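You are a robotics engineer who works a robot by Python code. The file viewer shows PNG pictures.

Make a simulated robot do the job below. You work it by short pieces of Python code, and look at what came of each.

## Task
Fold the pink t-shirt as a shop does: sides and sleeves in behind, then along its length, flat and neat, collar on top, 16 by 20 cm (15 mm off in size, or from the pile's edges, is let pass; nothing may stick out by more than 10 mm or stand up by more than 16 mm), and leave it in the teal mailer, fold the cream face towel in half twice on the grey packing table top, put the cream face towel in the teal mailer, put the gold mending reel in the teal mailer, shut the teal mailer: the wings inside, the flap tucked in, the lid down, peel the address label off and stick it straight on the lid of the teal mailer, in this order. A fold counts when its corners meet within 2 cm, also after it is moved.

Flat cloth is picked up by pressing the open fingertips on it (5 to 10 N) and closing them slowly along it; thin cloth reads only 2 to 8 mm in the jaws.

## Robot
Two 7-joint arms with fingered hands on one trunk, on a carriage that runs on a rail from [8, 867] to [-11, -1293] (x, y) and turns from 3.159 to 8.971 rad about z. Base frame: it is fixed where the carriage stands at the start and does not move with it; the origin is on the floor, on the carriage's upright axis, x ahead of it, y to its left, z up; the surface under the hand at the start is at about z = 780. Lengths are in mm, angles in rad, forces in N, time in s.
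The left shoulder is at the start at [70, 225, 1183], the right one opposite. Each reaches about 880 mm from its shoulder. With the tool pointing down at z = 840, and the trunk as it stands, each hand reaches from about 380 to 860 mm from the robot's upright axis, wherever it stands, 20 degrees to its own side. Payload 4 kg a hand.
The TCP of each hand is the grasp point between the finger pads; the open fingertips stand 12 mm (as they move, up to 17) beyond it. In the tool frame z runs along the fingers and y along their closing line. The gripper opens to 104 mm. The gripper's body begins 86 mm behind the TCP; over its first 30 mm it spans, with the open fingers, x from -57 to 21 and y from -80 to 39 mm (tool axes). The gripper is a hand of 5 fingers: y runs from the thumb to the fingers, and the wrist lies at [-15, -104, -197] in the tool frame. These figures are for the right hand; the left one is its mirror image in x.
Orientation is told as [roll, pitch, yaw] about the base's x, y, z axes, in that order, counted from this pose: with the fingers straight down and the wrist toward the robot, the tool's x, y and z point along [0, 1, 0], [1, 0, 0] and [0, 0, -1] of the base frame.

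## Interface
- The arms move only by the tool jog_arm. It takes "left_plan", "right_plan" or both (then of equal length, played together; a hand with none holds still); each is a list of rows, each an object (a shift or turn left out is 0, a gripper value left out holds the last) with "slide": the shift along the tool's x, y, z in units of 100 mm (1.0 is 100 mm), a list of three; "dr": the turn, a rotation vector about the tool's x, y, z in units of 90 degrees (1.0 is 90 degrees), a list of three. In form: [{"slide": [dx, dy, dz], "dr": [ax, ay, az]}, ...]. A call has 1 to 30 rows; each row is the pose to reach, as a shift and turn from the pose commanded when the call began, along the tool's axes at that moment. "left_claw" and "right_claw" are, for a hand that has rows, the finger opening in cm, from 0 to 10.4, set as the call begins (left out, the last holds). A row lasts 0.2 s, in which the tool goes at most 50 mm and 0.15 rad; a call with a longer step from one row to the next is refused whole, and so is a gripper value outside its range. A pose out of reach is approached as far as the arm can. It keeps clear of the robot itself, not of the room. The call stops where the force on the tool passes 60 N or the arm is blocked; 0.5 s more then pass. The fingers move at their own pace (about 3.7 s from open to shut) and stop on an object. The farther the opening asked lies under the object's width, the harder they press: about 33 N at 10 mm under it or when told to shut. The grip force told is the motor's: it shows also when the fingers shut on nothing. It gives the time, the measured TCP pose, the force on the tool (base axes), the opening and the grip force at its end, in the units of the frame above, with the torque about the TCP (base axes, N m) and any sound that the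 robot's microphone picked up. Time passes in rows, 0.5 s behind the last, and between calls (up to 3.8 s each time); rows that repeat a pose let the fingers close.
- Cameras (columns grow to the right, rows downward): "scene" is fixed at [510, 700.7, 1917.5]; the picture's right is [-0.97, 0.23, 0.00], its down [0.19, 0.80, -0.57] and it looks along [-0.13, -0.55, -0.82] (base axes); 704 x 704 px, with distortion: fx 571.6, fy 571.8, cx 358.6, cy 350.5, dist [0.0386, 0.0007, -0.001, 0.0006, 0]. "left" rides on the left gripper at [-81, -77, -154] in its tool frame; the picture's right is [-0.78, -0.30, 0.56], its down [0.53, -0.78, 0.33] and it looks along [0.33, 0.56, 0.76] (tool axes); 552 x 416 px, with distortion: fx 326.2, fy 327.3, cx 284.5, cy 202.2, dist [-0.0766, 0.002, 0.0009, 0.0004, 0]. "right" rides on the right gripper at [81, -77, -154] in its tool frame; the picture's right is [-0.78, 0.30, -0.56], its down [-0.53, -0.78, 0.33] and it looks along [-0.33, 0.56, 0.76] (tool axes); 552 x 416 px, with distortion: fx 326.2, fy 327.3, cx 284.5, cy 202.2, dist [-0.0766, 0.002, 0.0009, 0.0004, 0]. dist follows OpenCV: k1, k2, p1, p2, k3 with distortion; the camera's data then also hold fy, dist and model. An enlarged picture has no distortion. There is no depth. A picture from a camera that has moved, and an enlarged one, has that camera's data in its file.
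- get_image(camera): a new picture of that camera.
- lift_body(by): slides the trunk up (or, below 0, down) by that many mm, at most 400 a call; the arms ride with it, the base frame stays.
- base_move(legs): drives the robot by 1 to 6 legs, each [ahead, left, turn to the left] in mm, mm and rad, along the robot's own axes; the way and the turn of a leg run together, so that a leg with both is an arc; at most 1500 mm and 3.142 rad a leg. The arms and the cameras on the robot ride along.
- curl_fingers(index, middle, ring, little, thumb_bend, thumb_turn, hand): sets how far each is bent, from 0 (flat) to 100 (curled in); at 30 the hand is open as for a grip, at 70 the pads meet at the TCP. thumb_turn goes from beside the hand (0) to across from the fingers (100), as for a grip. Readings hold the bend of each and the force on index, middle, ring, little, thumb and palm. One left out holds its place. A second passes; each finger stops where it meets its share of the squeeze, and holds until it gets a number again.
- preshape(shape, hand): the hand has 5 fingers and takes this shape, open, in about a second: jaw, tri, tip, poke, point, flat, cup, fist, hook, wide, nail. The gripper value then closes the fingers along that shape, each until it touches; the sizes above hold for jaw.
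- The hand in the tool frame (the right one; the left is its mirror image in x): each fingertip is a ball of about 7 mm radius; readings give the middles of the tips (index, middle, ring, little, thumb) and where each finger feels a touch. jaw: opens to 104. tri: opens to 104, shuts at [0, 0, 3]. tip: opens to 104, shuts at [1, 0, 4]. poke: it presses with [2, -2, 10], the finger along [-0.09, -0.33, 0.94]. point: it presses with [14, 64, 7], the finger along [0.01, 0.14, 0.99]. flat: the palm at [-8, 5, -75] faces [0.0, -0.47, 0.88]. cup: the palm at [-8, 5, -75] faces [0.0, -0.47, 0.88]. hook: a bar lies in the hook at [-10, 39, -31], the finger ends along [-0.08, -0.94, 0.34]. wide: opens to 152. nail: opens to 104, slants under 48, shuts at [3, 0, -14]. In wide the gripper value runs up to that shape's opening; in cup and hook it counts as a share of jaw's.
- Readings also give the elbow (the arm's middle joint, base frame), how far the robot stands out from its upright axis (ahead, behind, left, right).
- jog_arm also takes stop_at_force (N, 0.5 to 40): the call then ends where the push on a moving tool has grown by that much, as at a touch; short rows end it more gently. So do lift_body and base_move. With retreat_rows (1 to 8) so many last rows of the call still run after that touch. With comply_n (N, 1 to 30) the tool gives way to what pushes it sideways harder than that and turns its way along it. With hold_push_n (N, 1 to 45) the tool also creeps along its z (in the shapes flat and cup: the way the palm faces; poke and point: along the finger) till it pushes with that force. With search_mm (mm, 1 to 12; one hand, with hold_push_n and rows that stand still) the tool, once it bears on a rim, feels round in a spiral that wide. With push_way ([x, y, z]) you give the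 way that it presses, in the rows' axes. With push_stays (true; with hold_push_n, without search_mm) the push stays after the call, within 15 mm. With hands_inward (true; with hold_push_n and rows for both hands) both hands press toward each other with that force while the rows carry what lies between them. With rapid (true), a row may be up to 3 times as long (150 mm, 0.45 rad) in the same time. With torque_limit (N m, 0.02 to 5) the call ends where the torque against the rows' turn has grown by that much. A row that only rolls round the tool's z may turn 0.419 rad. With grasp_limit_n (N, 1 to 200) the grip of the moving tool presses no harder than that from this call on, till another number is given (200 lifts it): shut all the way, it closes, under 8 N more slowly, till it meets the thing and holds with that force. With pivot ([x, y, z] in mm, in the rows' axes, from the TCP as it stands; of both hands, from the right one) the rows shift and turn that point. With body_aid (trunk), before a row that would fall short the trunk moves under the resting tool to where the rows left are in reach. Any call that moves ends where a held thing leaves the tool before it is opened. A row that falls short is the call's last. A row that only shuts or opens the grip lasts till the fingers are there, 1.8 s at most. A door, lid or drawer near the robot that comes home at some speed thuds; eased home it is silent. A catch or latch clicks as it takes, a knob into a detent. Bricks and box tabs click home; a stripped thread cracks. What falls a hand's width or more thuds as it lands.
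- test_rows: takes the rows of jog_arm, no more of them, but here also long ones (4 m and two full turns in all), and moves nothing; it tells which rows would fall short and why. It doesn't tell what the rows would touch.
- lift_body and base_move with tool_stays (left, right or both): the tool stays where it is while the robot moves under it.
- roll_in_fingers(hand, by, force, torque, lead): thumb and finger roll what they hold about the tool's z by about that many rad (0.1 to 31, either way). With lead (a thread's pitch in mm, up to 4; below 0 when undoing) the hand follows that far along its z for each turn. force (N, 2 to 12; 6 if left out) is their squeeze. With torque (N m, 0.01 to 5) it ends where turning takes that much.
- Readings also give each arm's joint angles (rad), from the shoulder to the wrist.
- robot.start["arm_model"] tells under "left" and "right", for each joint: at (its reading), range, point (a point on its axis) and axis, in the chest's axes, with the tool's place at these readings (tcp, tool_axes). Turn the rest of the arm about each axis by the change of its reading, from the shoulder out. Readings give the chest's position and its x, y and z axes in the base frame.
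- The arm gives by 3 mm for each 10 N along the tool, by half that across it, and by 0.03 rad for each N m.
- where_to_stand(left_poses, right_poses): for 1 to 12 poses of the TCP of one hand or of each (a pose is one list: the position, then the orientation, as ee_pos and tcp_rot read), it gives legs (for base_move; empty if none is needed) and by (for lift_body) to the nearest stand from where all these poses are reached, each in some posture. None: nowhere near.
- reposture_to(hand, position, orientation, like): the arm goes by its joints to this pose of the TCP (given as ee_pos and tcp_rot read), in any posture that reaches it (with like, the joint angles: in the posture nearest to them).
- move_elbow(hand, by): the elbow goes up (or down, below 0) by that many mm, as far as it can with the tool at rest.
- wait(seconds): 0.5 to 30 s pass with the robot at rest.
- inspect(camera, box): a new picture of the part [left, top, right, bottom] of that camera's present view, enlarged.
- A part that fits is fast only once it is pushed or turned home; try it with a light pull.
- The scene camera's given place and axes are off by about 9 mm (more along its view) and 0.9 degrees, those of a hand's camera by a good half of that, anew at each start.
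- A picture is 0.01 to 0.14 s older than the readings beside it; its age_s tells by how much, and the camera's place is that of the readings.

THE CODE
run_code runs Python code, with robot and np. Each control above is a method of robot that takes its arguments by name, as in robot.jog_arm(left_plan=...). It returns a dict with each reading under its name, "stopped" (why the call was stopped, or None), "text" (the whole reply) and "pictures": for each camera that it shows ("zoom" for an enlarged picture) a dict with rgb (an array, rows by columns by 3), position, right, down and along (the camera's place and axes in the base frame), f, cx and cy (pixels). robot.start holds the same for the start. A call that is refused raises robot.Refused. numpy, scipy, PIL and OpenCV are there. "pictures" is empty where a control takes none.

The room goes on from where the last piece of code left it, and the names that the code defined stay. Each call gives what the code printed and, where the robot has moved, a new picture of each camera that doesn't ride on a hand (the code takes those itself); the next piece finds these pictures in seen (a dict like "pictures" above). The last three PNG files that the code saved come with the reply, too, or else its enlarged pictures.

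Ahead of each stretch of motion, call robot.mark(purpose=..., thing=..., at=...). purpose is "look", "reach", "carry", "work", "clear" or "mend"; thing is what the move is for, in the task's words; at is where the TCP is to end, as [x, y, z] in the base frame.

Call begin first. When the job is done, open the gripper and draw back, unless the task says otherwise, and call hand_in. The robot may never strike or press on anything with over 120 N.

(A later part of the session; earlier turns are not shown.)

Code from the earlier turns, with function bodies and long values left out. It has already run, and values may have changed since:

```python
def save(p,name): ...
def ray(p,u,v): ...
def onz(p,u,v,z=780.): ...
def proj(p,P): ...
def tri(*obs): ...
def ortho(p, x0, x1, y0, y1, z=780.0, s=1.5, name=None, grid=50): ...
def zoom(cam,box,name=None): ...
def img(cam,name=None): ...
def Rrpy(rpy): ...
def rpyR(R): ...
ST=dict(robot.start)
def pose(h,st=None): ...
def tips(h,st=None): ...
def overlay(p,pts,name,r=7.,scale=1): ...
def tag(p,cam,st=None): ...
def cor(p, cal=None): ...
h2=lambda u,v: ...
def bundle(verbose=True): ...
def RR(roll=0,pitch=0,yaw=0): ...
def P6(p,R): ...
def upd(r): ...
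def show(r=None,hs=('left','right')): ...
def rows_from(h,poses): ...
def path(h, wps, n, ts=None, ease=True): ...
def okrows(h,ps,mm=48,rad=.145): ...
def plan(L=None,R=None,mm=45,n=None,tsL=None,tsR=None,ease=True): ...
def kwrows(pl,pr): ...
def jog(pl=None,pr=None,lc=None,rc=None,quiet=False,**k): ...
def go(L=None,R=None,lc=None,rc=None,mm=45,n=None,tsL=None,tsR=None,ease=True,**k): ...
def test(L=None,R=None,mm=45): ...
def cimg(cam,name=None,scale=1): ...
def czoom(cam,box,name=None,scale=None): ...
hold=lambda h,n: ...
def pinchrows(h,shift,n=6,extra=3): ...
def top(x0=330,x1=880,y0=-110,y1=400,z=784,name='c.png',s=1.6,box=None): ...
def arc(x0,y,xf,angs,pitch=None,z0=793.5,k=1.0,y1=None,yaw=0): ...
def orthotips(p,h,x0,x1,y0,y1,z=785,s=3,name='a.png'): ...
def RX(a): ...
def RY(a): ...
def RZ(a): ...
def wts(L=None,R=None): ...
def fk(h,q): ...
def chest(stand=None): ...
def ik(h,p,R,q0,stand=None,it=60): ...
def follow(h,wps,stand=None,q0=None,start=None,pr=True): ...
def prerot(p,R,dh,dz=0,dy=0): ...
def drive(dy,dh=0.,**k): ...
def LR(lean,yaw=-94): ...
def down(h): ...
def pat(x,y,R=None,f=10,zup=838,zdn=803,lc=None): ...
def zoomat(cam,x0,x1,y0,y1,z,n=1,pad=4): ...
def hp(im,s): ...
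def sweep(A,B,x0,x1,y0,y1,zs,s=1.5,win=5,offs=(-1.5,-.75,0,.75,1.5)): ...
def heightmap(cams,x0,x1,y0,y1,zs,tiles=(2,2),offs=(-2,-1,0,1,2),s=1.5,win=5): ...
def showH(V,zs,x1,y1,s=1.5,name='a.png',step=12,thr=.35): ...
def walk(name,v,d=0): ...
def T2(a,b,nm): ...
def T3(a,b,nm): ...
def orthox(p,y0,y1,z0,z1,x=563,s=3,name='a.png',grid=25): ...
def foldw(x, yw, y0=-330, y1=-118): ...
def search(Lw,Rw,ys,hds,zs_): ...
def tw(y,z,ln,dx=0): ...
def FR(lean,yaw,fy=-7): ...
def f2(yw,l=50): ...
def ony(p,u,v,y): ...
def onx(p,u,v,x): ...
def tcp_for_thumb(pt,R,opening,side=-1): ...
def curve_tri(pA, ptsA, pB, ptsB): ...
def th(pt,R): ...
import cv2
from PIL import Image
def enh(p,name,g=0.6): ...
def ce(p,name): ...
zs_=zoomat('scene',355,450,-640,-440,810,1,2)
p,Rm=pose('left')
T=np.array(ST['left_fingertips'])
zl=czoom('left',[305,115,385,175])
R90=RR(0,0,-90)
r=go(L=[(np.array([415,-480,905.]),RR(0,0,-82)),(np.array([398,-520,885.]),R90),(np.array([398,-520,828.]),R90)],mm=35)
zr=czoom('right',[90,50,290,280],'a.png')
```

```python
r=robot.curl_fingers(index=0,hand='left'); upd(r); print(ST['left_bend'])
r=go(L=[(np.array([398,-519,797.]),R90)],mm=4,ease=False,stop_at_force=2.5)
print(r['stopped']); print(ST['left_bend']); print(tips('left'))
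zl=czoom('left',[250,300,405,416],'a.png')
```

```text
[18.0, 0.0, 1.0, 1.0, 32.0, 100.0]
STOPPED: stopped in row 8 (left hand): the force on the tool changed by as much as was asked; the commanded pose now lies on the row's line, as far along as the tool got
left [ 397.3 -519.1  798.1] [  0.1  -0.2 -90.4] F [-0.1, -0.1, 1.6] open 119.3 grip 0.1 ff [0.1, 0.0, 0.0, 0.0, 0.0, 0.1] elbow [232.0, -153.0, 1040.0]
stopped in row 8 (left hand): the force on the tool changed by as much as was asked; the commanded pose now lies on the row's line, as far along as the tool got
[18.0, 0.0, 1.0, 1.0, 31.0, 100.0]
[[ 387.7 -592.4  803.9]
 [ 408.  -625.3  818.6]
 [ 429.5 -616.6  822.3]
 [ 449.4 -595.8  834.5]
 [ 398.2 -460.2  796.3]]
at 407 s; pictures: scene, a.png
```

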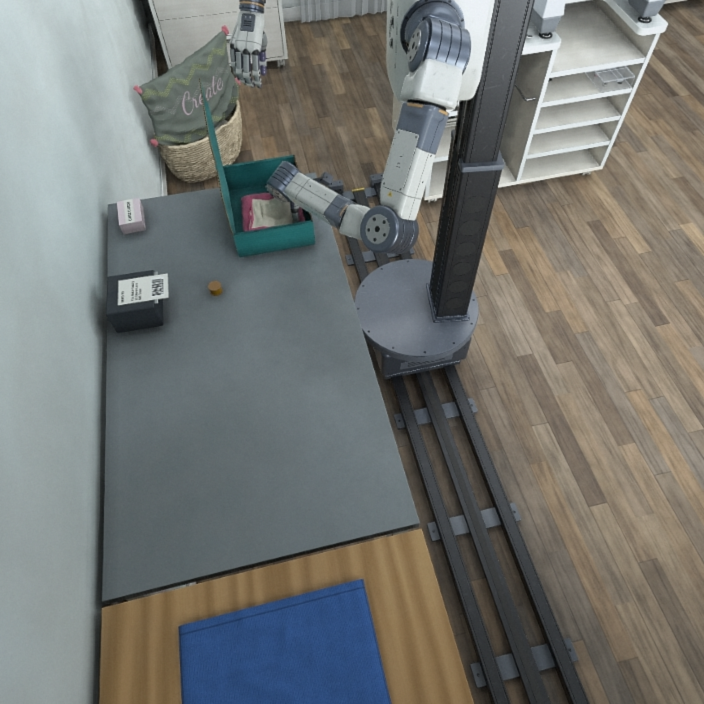

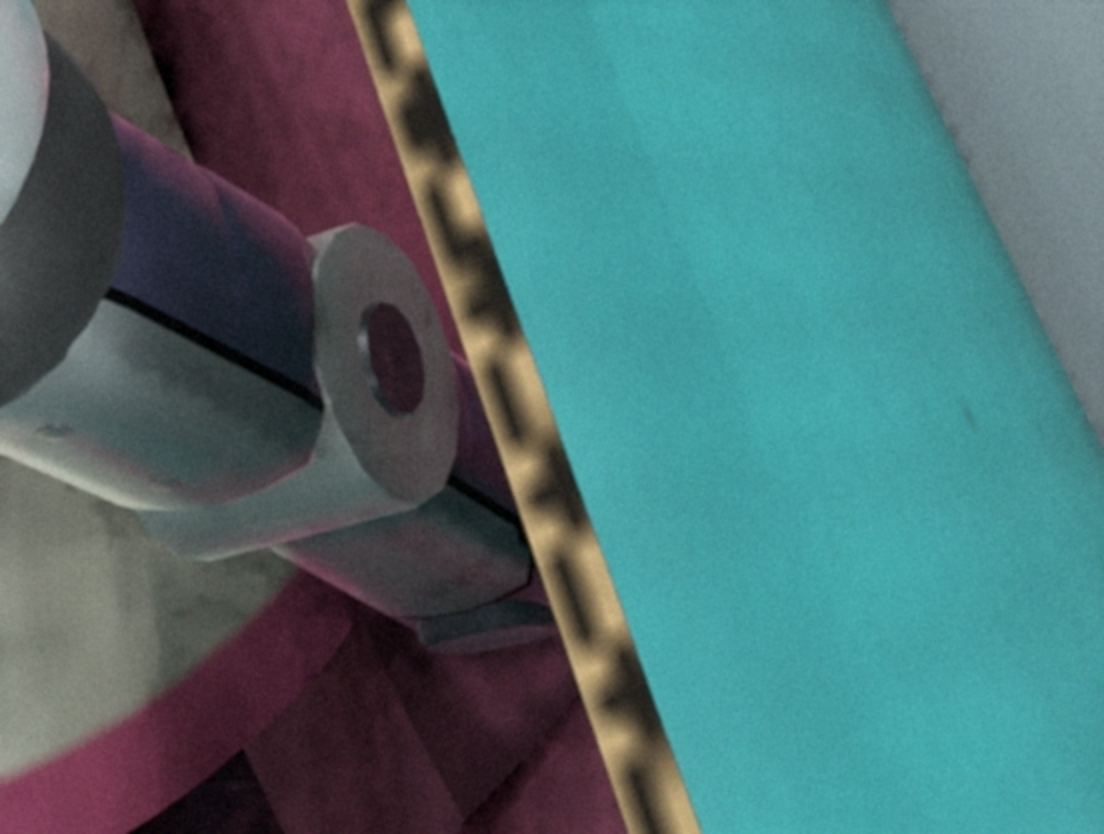

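```python
r=go(L=[(np.array([398,-504,797.2]),R90)],n=6,ease=False)
zl=czoom('left',[230,300,385,416],'a.png'); enh(zl,'a.png',0.7)
zr=czoom('right',[135,80,255,170],'b.png')
```

```text
left [ 398.4 -504.   797.4] [ -0.4   0.  -89.9] F [-0.5, -0.8, 0.6] open 123.0 grip 0.0 ff [0.0, 0.0, 0.0, 0.0, 0.0, 0.1] elbow [229.0, -143.0, 1046.0]
at 412 s; pictures: scene, a.png, b.png
```

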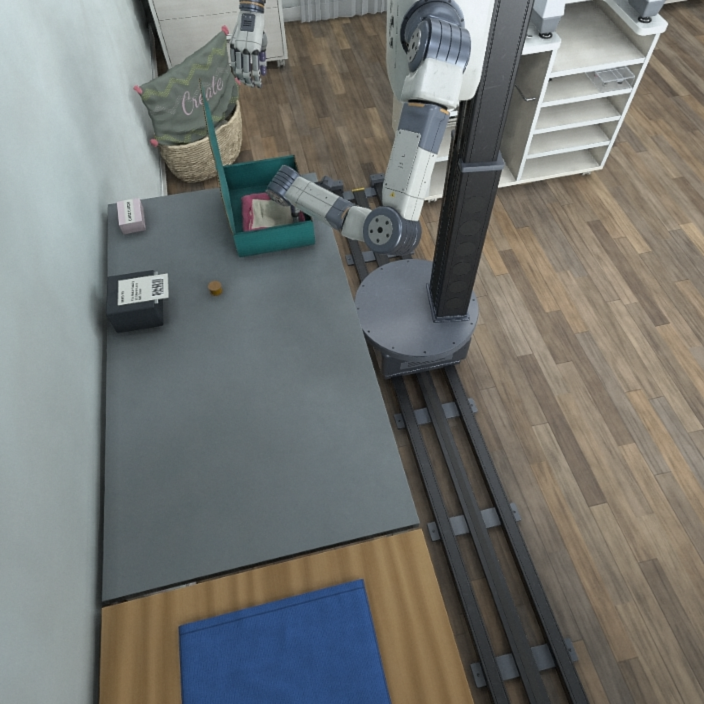

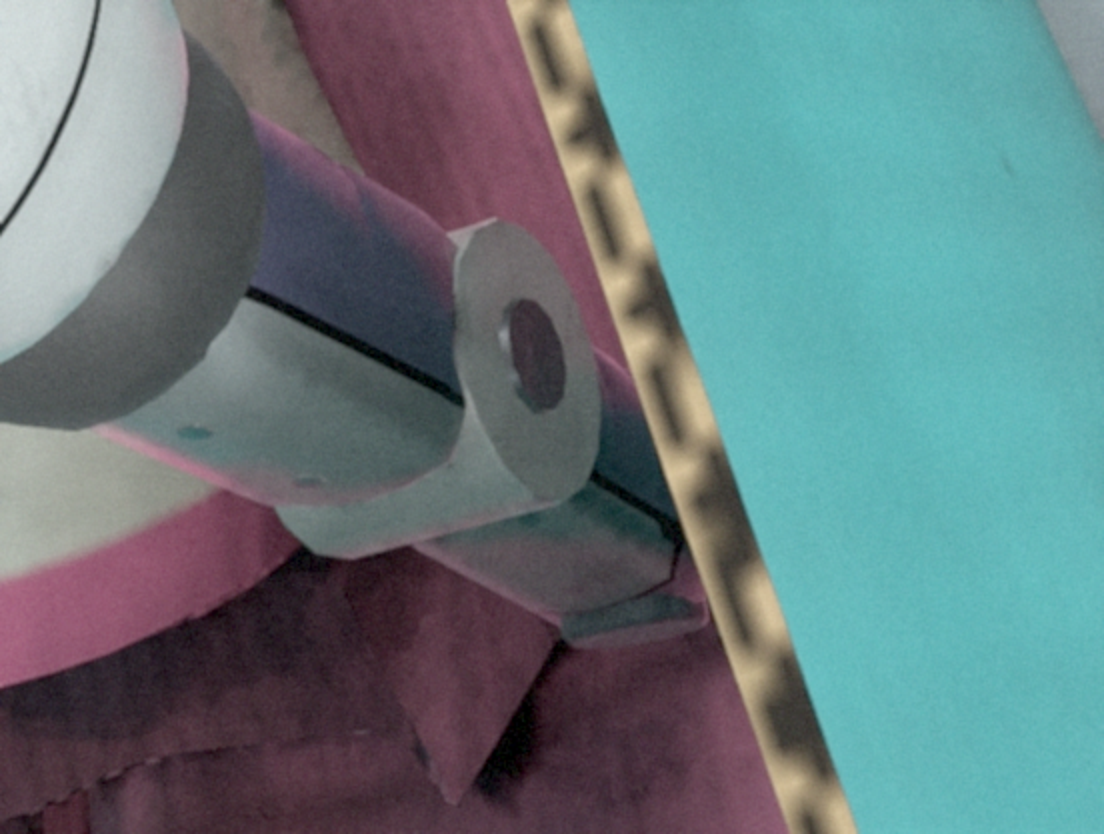

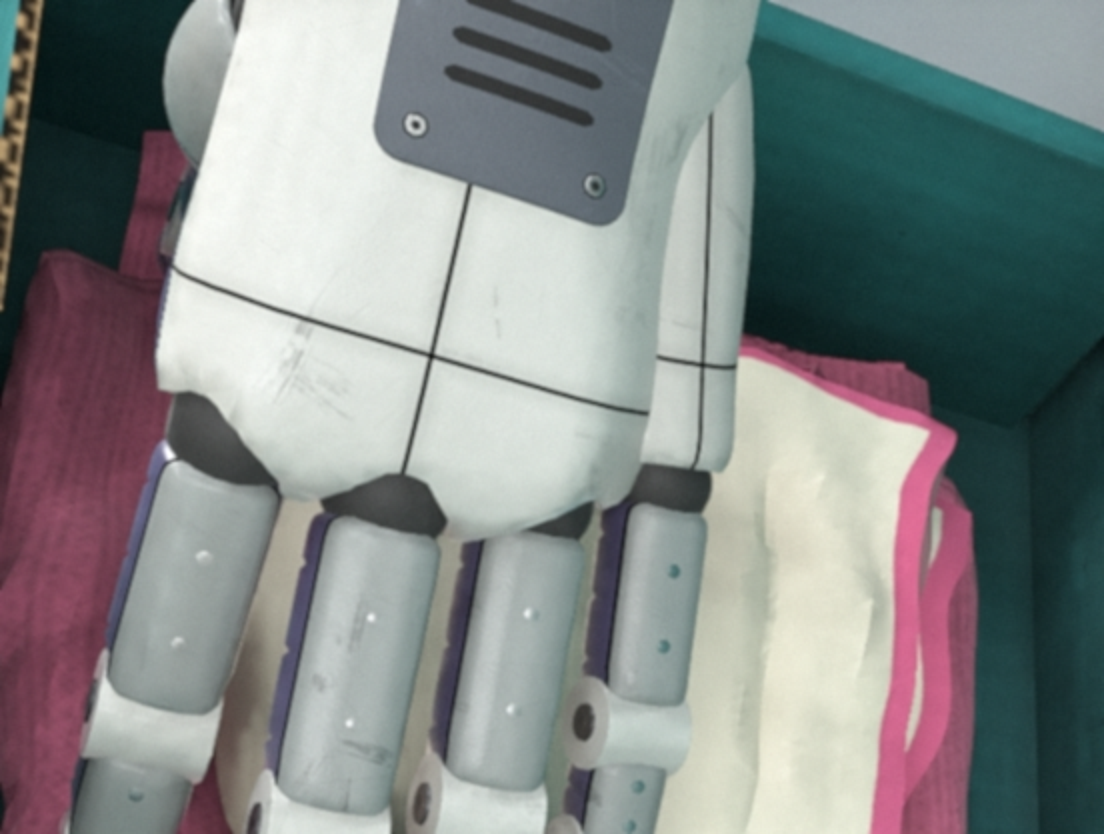

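```python
for z in [796,800,804]:
    print(z,'tip',np.round(onz(cor(zl),*h2(453,805),z),1),'edge@thumb',np.round(onz(cor(zl),*h2(556,640),z),1),'shoulder',np.round(onz(cor(zr),*h2(42,253),z),1),'hem',np.round(onz(cor(zr),*h2(145,131),z),1))
print(tips('left')[-1]); print(ST['left_bend'], ST.get('left_touch'))
print(r['text'][:900])
```

```text
796 tip [ 418.4 -431.   796. ] edge@thumb [ 406.6 -437.8  796. ] shoulder [ 372.7 -456.8  796. ] hem [ 386.2 -426.5  796. ]
800 tip [ 415.8 -430.9  800. ] edge@thumb [ 404.3 -437.5  800. ] shoulder [ 372.1 -459.7  800. ] hem [ 385.5 -429.8  800. ]
804 tip [ 413.2 -430.8  804. ] edge@thumb [ 402.  -437.3  804. ] shoulder [ 371.6 -462.7  804. ] hem [ 384.8 -433.   804. ]
[ 398.8 -445.1  795.8]
[15.0, 0.0, 1.0, 1.0, 32.0, 100.0] [[-10.3, 42.5, 12.3], None, None, None, None]
time_s: 412.4
left_ee_pos: [398.4, -504.0, 797.4]
left_tcp_rot: [-0.007, 0.0, -1.569]
left_force: [-0.5, -0.8, 0.6]
left_torque: [0.05, -0.03, 0.01]
left_opening: 123.0
left_gripper_force: 0.0
left_shape: fingers
left_bend: [15.0, 0.0, 1.0, 1.0, 32.0, 100.0]
left_finger forces: [0.0, 0.0, 0.0, 0.0, 0.0, 0.1]
left_fingertips: [[-10.1, 77.6, -6.9], [11.5, 106.2, -20.1], [32.9, 97.4, -23.7], [52.7, 76.5, -36.0], [0.5, -58.9, 1.6]]
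left_joint angles: [0.332, 0.67, -0.913, 1.775, 1.098, -0.948, -0.745]
left_elbow: [229.0, -143.0, 1046.0]
right_ee_pos: [415.7, -732.5, 1070.7]
right_tcp_rot: [0.007, -0.005, 1.131]
right_force: [-0.5, -0.1, -0.1]
right_torque: [0.0, -0.06, -0.03]
right_opening: 39.6
right_gripper_force: 0.0
right_shape: jaw
right_bend: [55.0, 54.0, 55.0, 54.0, 55.0, 100.0]
right_finger forces: [0.0, 0.1, 0.0, 0.0, 0.1, 0.0]
right_fingertips: [[5.5, 27.0, 3.5], [-10.7, 26.4, 4.0]
at 412 s; pictures: none, as the robot has not moved
```

```python
r=go(L=[(np.array([398,-504,795.8]),R90),(np.array([398,-497.5,795.6]),R90)],n=5,tsL=[0.3,1.0],ease=False) if False else None
p0=np.array([398,-504,797.2])
r=go(L=[(np.array([398,-503.5,795.8]),R90),(np.array([398,-497.5,795.6]),R90)],mm=1.6,ease=False)
zl=czoom('left',[230,300,385,416],'a.png'); enh(zl,'a.png',0.7)
zr=czoom('right',[135,80,255,170],'b.png')
```

```text
STOPPED: stopped in row 7 (left hand): the held thing left the tool; the commanded pose is now the measured one
left [ 397.9 -500.3  796. ] [  0.2   0.2 -89.9] F [-0.3, -1.2, 2.4] open 142.6 grip 0.0 ff [0.0, 0.1, 0.0, 0.1, 0.1, 0.0] elbow [227.0, -140.0, 1047.0]
at 414 s; pictures: scene, a.png, b.png
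```

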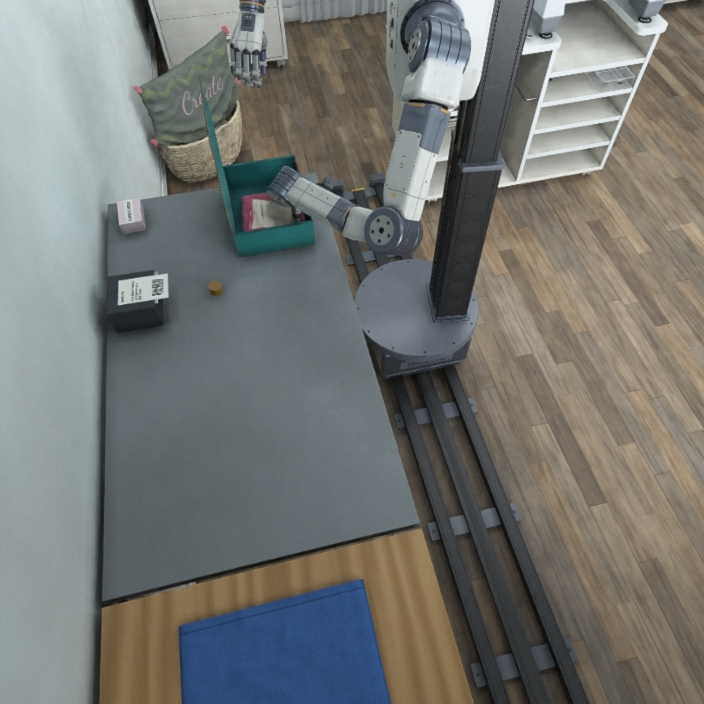

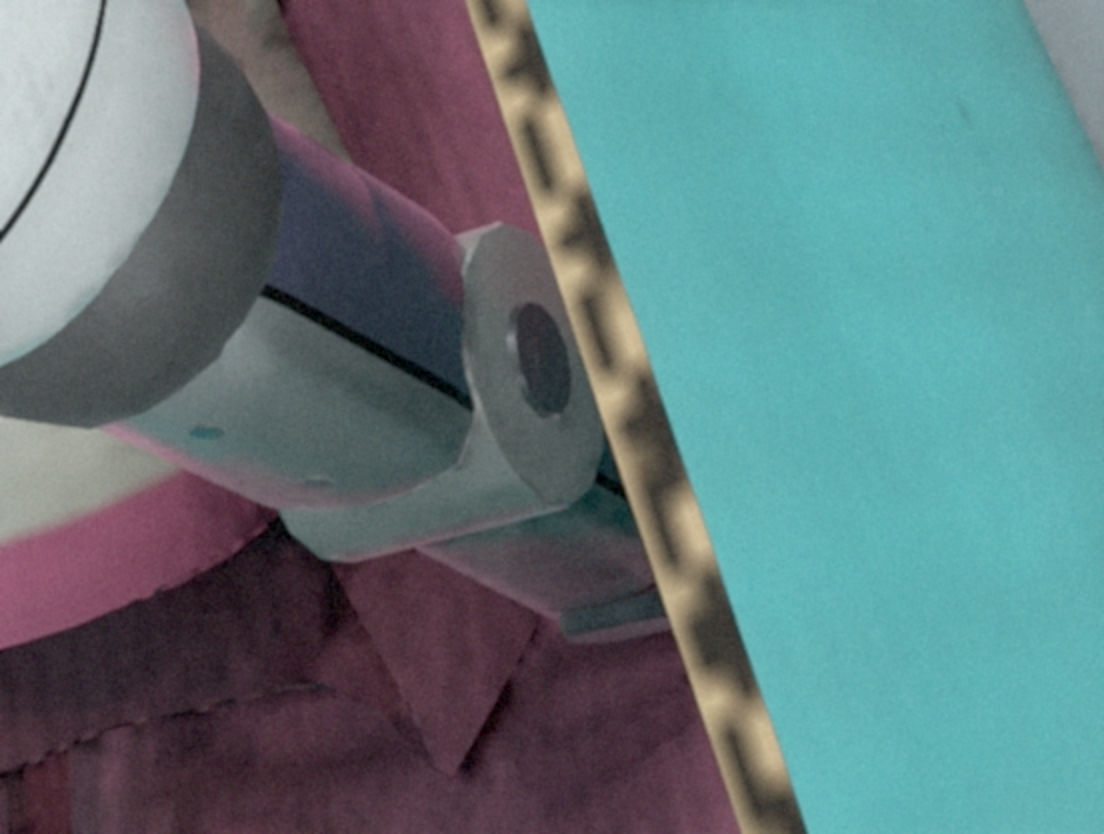

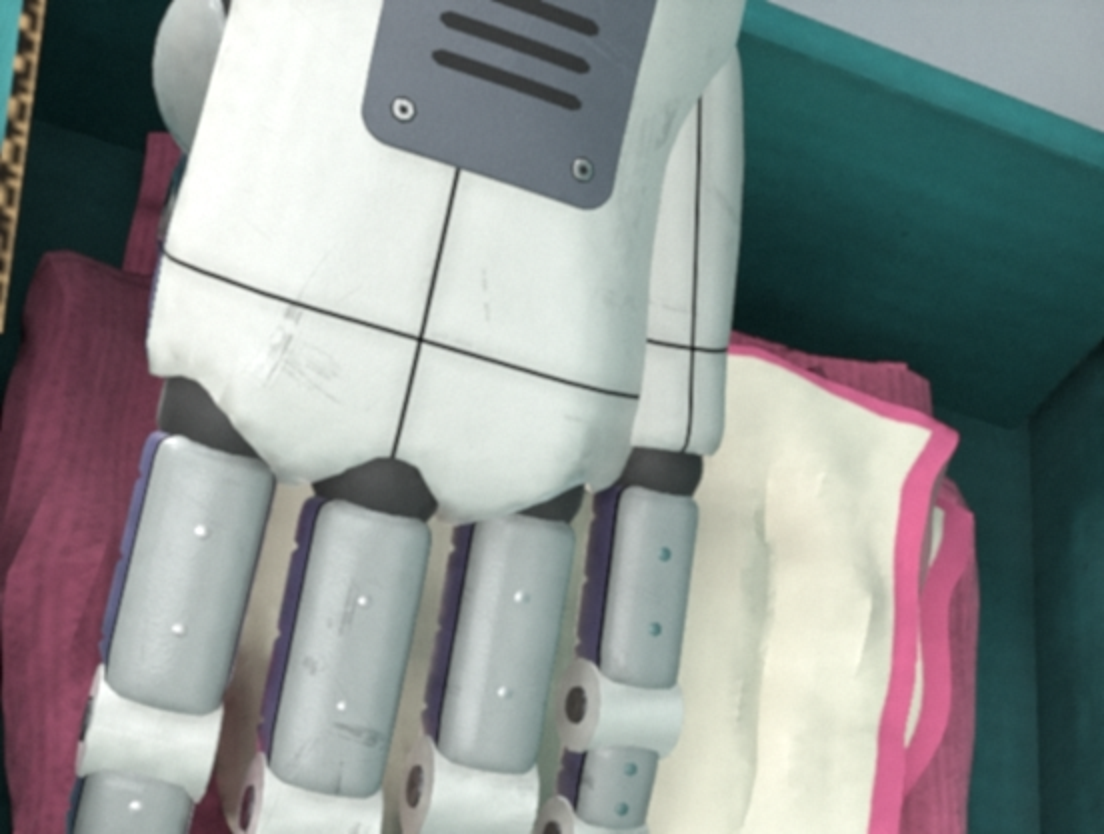

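```python
for z in [796,800,804]:
    print(z,'tip',np.round(onz(cor(zl),*h2(455,775),z),1),'edge@thumb',np.round(onz(cor(zl),*h2(540,625),z),1),'back neck',np.round(onz(cor(zl),*h2(150,720),z),1),np.round(onz(cor(zl),*h2(0,775),z),1))
print(tips('left'),ST['left_bend'])
pl_=cimg('left','a.png',2)
```

```text
796 tip [ 416.7 -428.9  796. ] edge@thumb [ 406.7 -435.3  796. ] back neck [ 441.9 -439.4  796. ] [ 457.6 -440.1  796. ]
800 tip [ 414.1 -428.8  800. ] edge@thumb [ 404.3 -435.   800. ] back neck [ 438.6 -439.1  800. ] [ 453.9 -439.7  800. ]
804 tip [ 411.4 -428.7  804. ] edge@thumb [ 401.9 -434.7  804. ] back neck [ 435.3 -438.7  804. ] [ 450.1 -439.3  804. ]
[[ 385.9 -596.8  820.2]
 [ 409.5 -606.6  815.7]
 [ 430.9 -597.7  819.4]
 [ 450.6 -576.8  831.9]
 [ 398.3 -441.4  794.6]] [0.0, 0.0, 1.0, 1.0, 31.0, 98.0]
at 414 s; pictures: a.png
```

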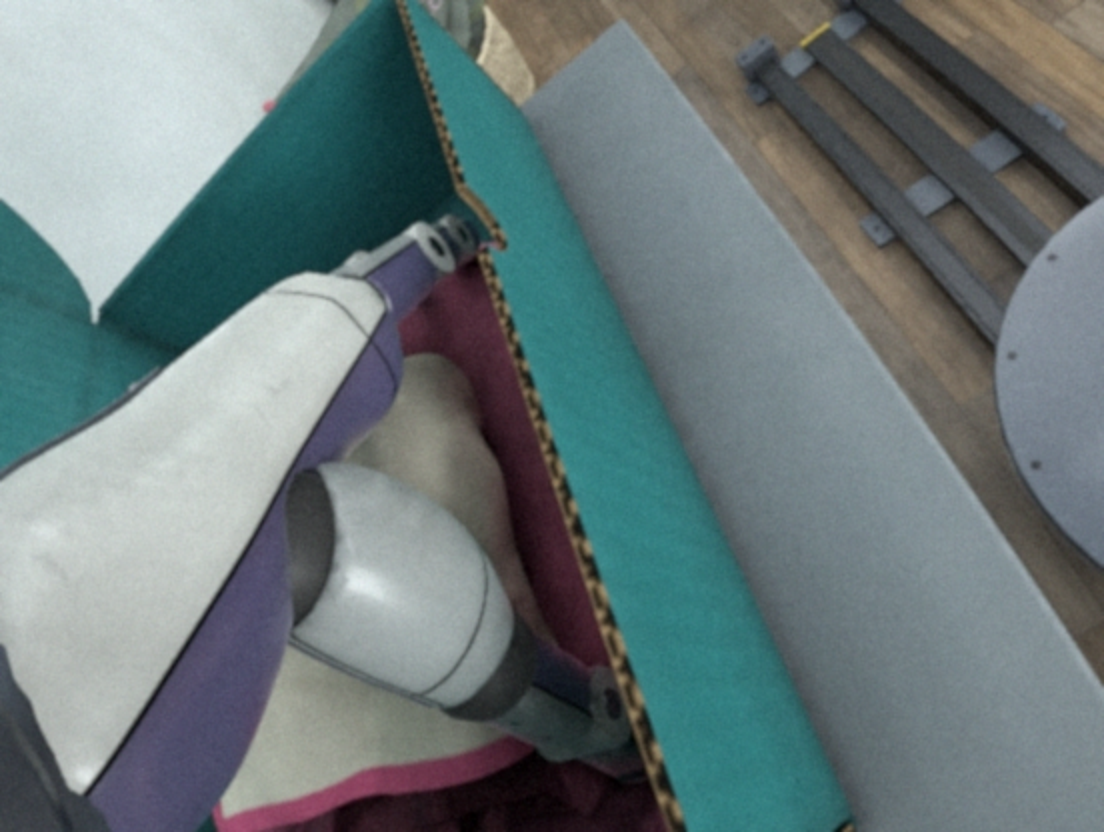

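```python
TH=np.array([0.5,-58.9,1.6])
def atthumb(P,Rm): return (np.array(P,float)-Rm@TH,Rm)
Rf=RY(-15)@R90
Wp=[atthumb([399,-441.5,840],R90),atthumb([500,-445,842],Rf),atthumb([506,-446.5,818],Rf)]
robot.mark(purpose='mend',thing='pink t-shirt',at=[float(v) for v in Wp[-1][0]])
r=go(L=Wp,mm=25)
print(tips('left'))
pl_=cimg('left','a.png',2)
zl=czoom('left',[230,300,385,416],'b.png'); enh(zl,'b.png',0.7)
zr=czoom('right',[135,80,255,170],'c.png')
```

```text
left [ 504.6 -504.9  818.9] [ 15.    0.  -89.9] F [-0.1, 0.5, -0.2] open 143.1 grip 0.1 ff [0.0, 0.1, 0.1, 0.0, 0.0, 0.0] elbow [260.0, -160.0, 1052.0]
[[ 486.7 -601.3  839.5]
 [ 510.7 -611.1  841.3]
 [ 530.4 -602.3  850.3]
 [ 546.3 -581.3  867.3]
 [ 505.4 -446.   817.5]]
at 417 s; pictures: scene, a.png, b.png, c.png
```

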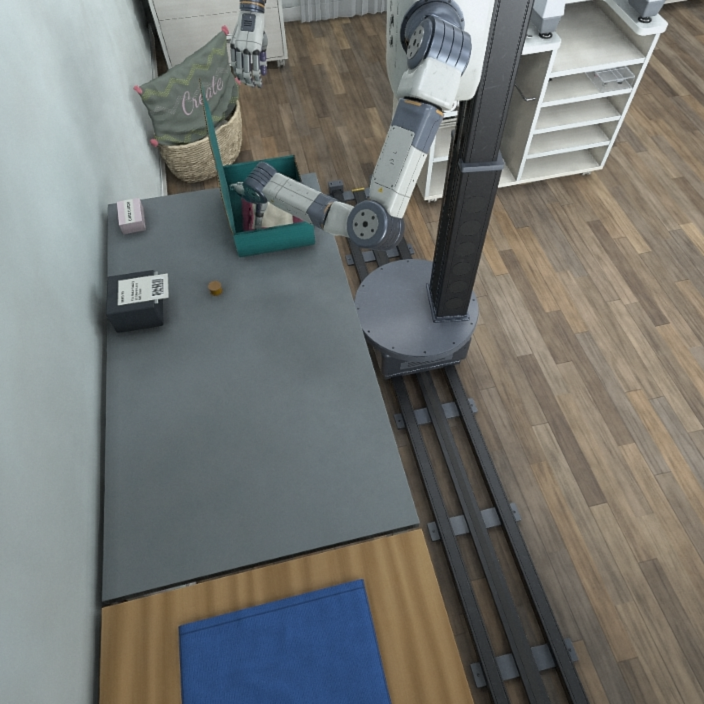

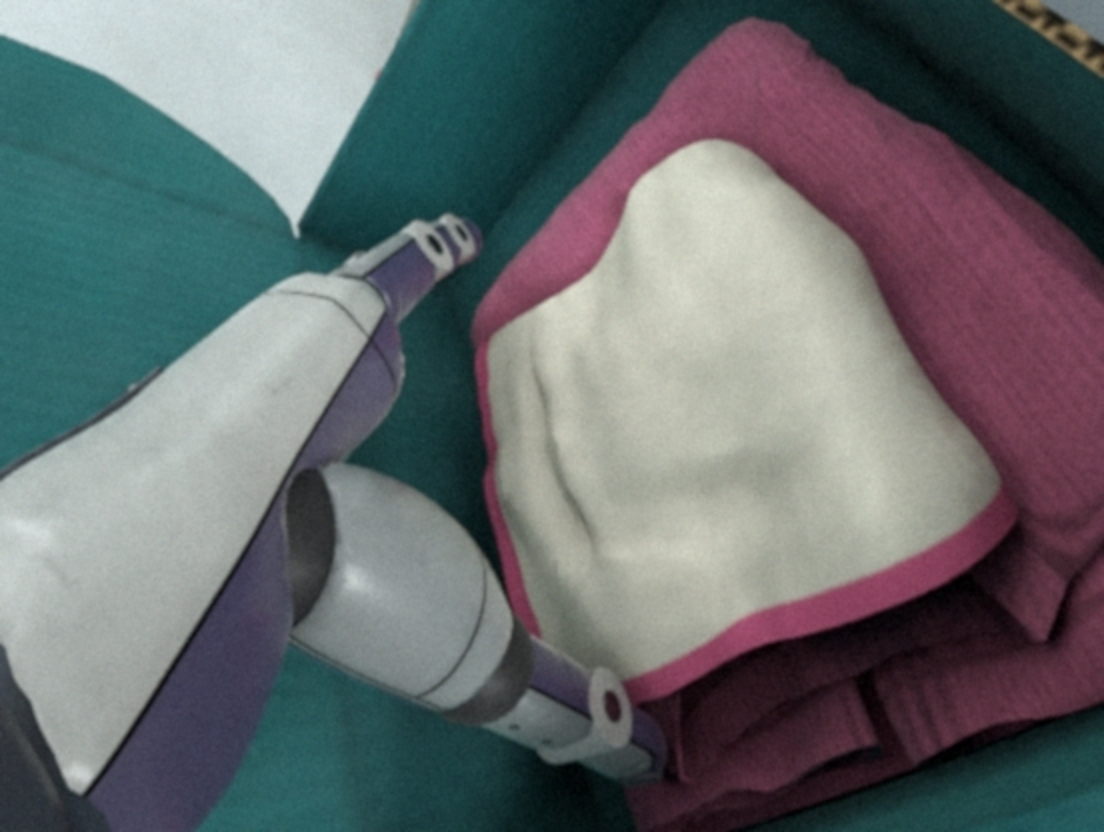

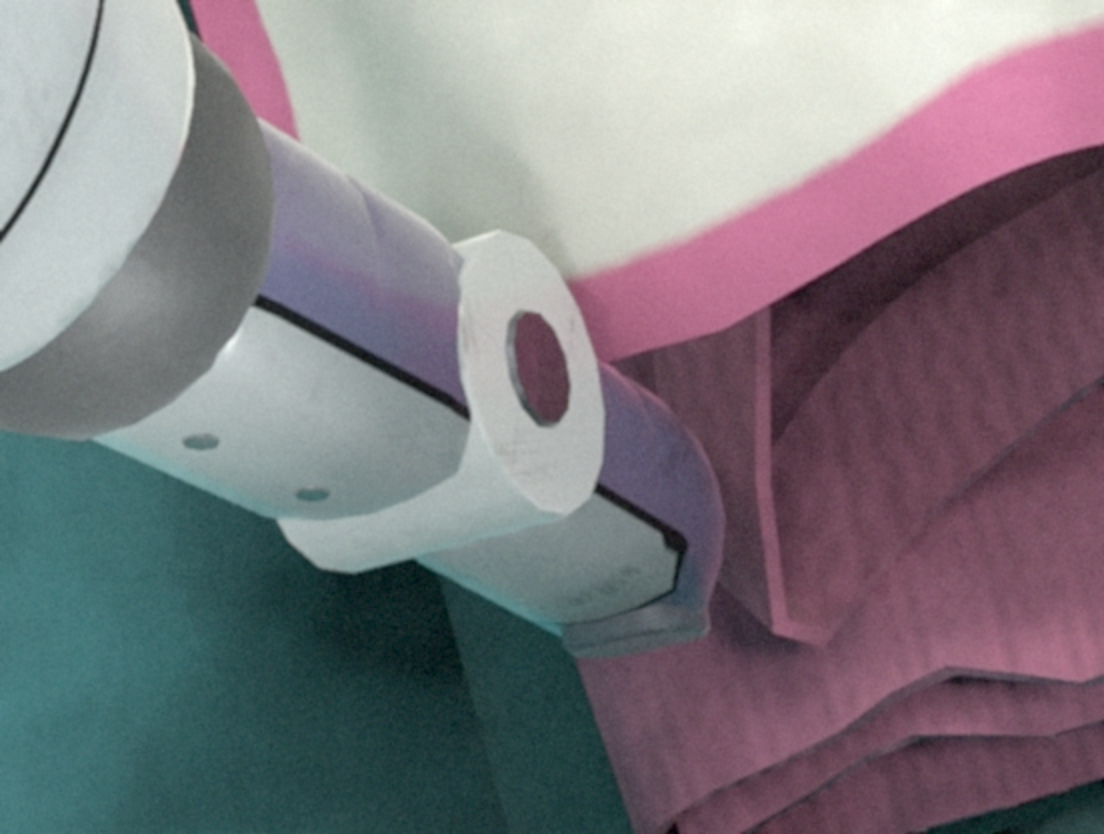

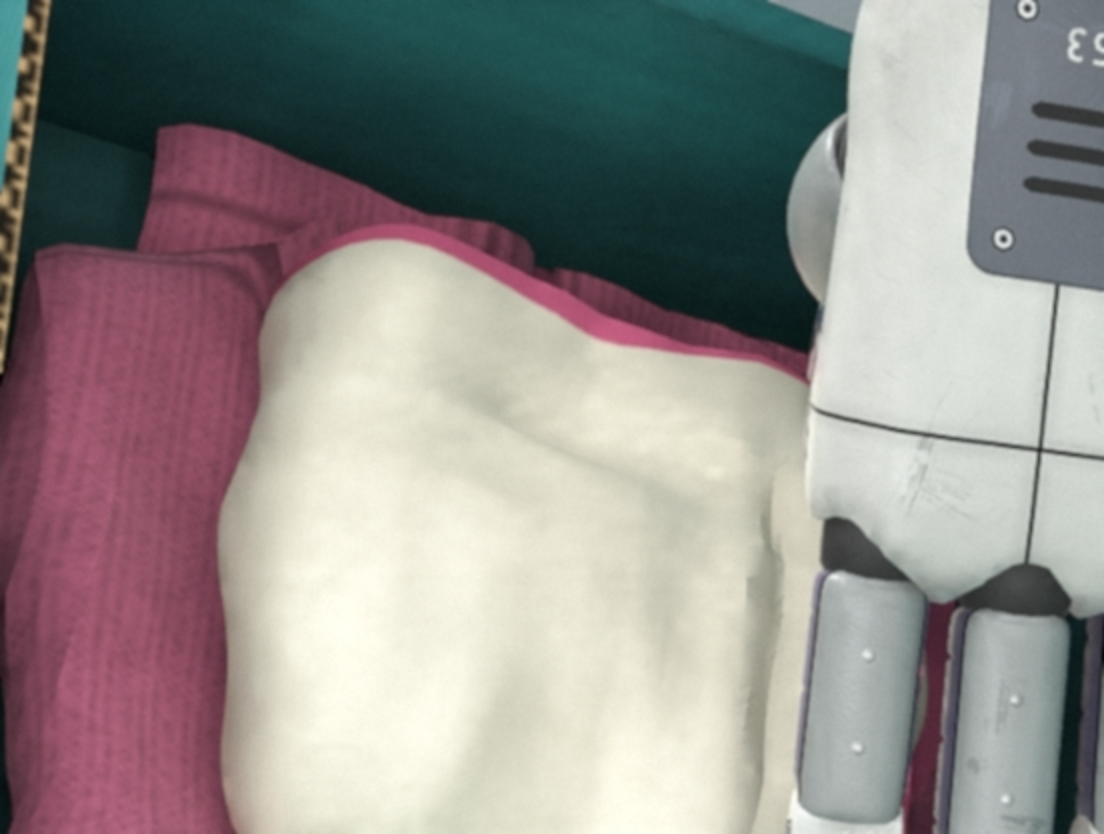

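```python
zl2=czoom('left',[330,240,552,416],'a.png'); enh(zl2,'a.png',0.6)
c=cor(pl_); print(c['position'])
for nm,uv,z in [('near tip',(1045,640),802),('far tip',(680,780),803),('hem',(1100,700),795),('hem',(1000,735),795),('hem',(915,765),795),('hem',(820,785),793),('hem',(760,805),793),('hem far',(650,830),795),('back neck',(850,670),800)]:
    print(nm,np.round(onz(c,uv[0]/2,uv[1]/2,z),1))
print(np.round(onz(cor(zl),*h2(775,632),803),1))
```

```text
[ 386.8 -428.9  944.5]
near tip [ 417.3 -431.5  802. ]
far tip [ 508.5 -434.8  803. ]
hem [ 416.3 -419.1  795. ]
hem [ 435.4 -419.9  795. ]
hem [ 454.  -420.4  795. ]
hem [ 478. -423.  793.]
hem [ 495.7 -423.4  793. ]
hem far [ 531.6 -426.5  795. ]
back neck [ 455.1 -441.6  800. ]
[ 508.3 -434.9  803. ]
at 417 s; pictures: a.png
```

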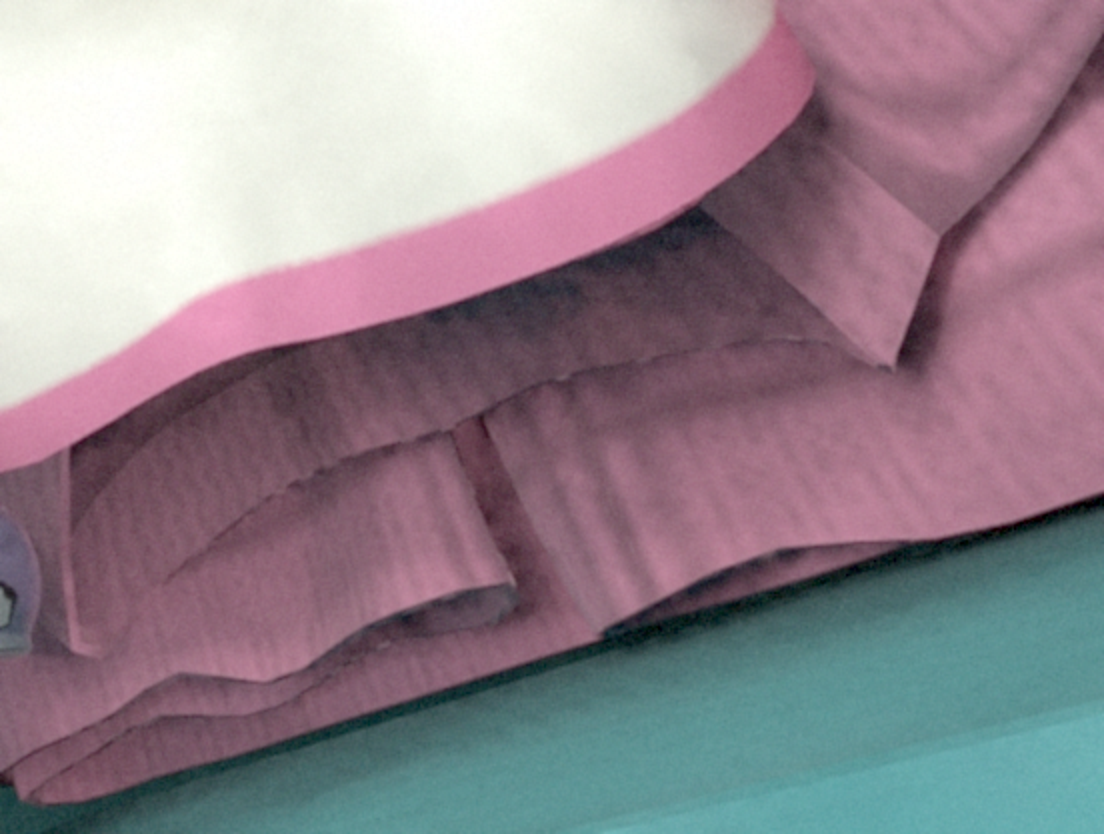

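```python
Rf=RY(-17)@R90
r=go(L=[atthumb([509,-447.5,794.5],Rf)],mm=4,ease=False,stop_at_force=3.0)
T=tips('left'); print(T[-1])
z0=T[-1][2]
r=go(L=[atthumb([509,-432,z0-0.8],Rf)],n=7,ease=False)
print(tips('left')[-1])
zl=czoom('left',[230,280,411,416],'a.png'); enh(zl,'a.png',0.7)
pl_=cimg('left','b.png',2)
```

```text
left [ 507.6 -506.4  797.5] [ 16.8   0.1 -89.8] F [-0.8, 0.3, 1.9] open 143.6 grip 0.0 ff [0.0, 0.0, 0.0, 0.0, 0.0, 0.0] elbow [255.0, -166.0, 1045.0]
[ 507.5 -446.   796.3]
left [ 508.7 -492.6  797.3] [ 17.3   0.1 -90.2] F [-0.6, -1.7, 3.2] open 141.8 grip 0.1 ff [0.0, 0.1, 0.0, 0.1, 0.0, 0.0] elbow [252.0, -156.0, 1050.0]
[ 510.7 -435.   795.3]
at 420 s; pictures: scene, a.png, b.png
```

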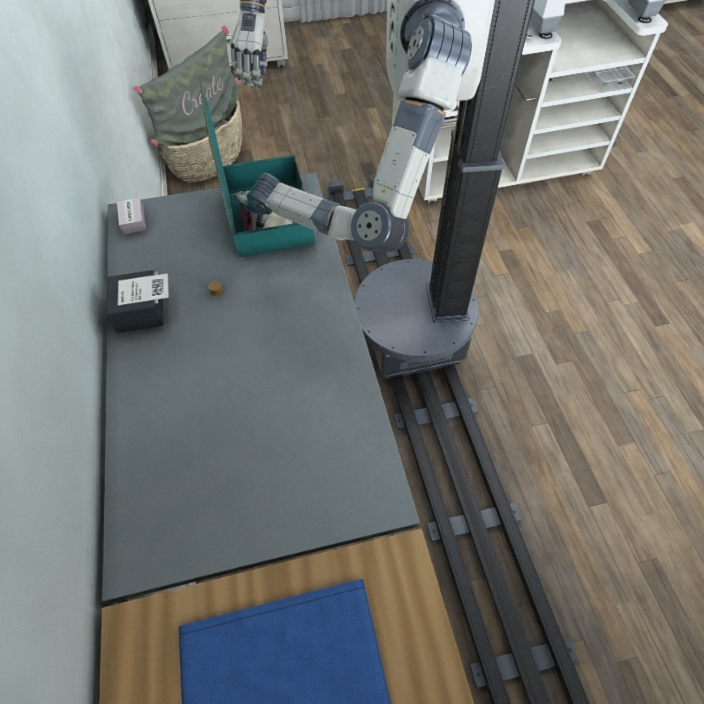

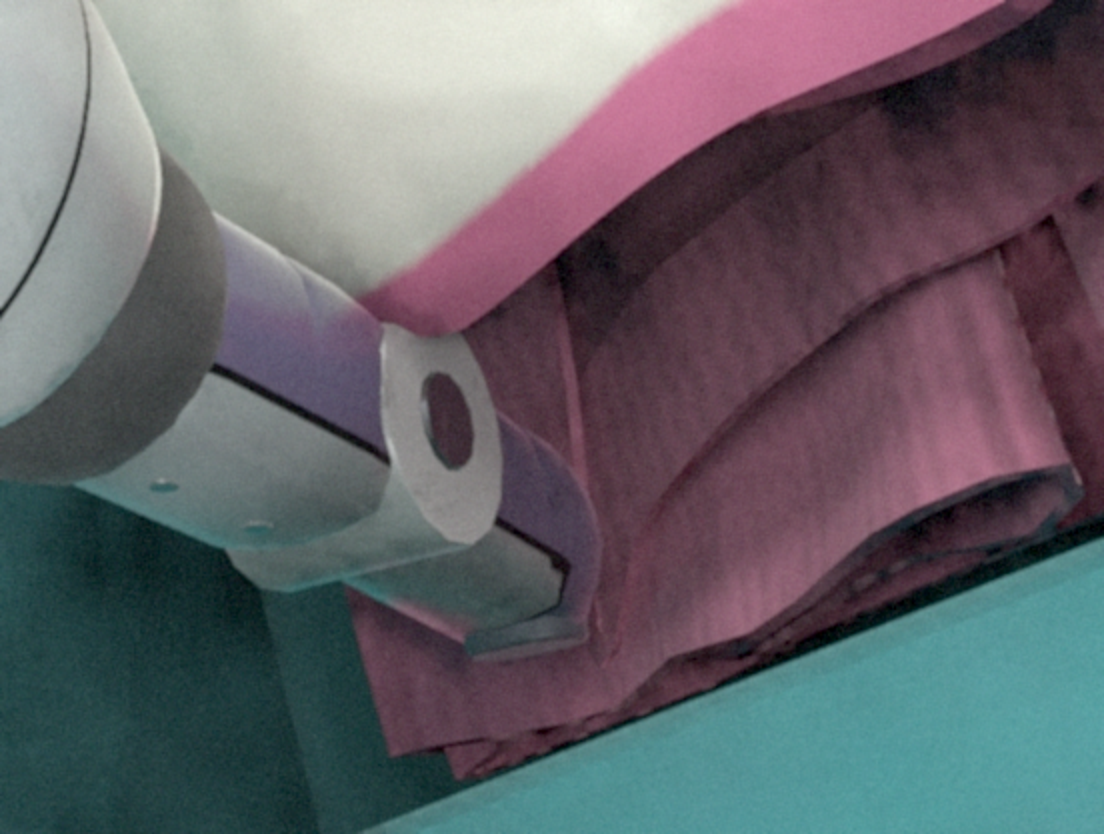

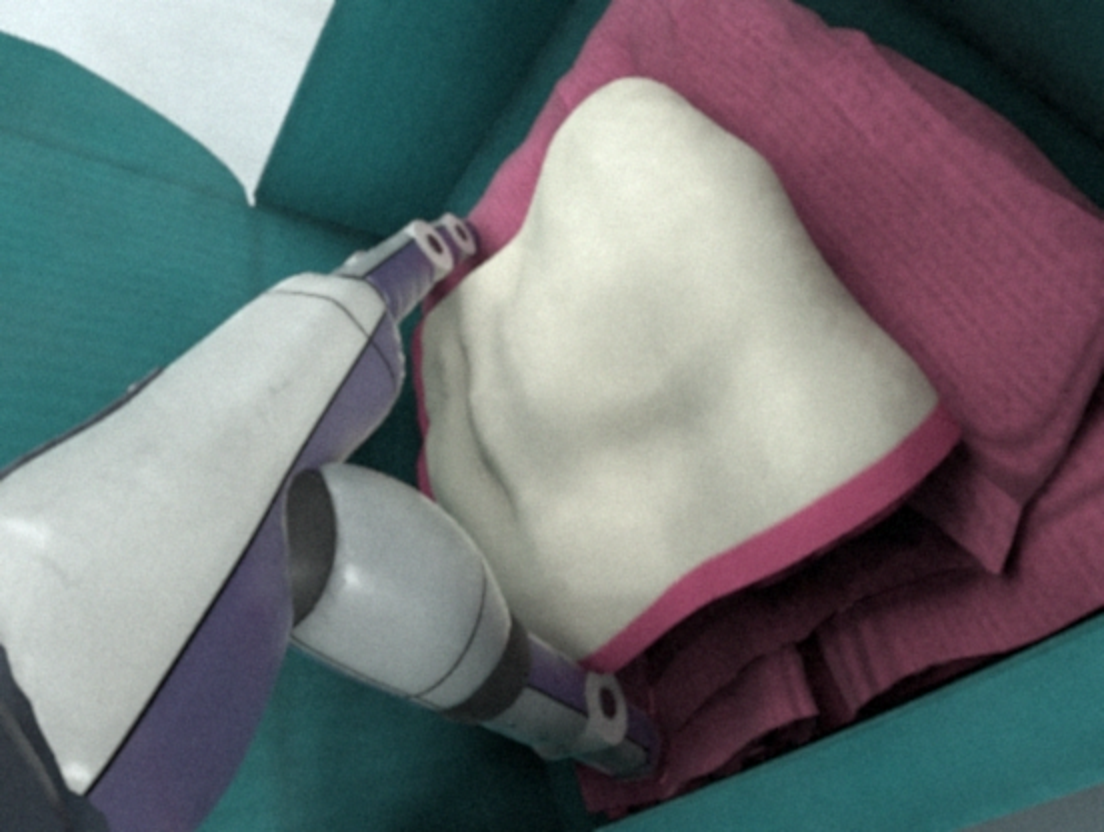

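```python
c=cor(pl_); cz=cor(zl); print(c['position'])
for nm,uv,z in [('far tip',(605,665),795),('hem top',(390,755),795),('hem bot',(460,780),789),('hem',(670,660),796),('towel edge',(455,333),822),('towel edge2',(700,160),824),('wall top',(700,690),860)]:
    print(nm,np.round(onz(cz,*h2(*uv),z),1))
print('near tip',np.round(onz(c,1003/2,573/2,802),1))
zr=czoom('right',[135,80,255,170],'c.png')
zs_=zoomat('scene',470,570,-520,-420,830,1,2)
Image.fromarray(zs_['rgb']).resize((1056,1056),Image.BICUBIC).save('a.png')
```

```text
[ 386.1 -416.   918. ]
far tip [ 507.2 -422.9  795. ]
hem top [ 535.5 -423.2  795. ]
hem bot [ 534.6 -419.7  789. ]
hem [ 499.5 -421.5  796. ]
towel edge [ 483.8 -442.9  822. ]
towel edge2 [ 457.1 -443.3  824. ]
wall top [ 439.2 -417.4  860. ]
near tip [ 415.7 -429.   802. ]
at 420 s; pictures: c.png, a.png
```

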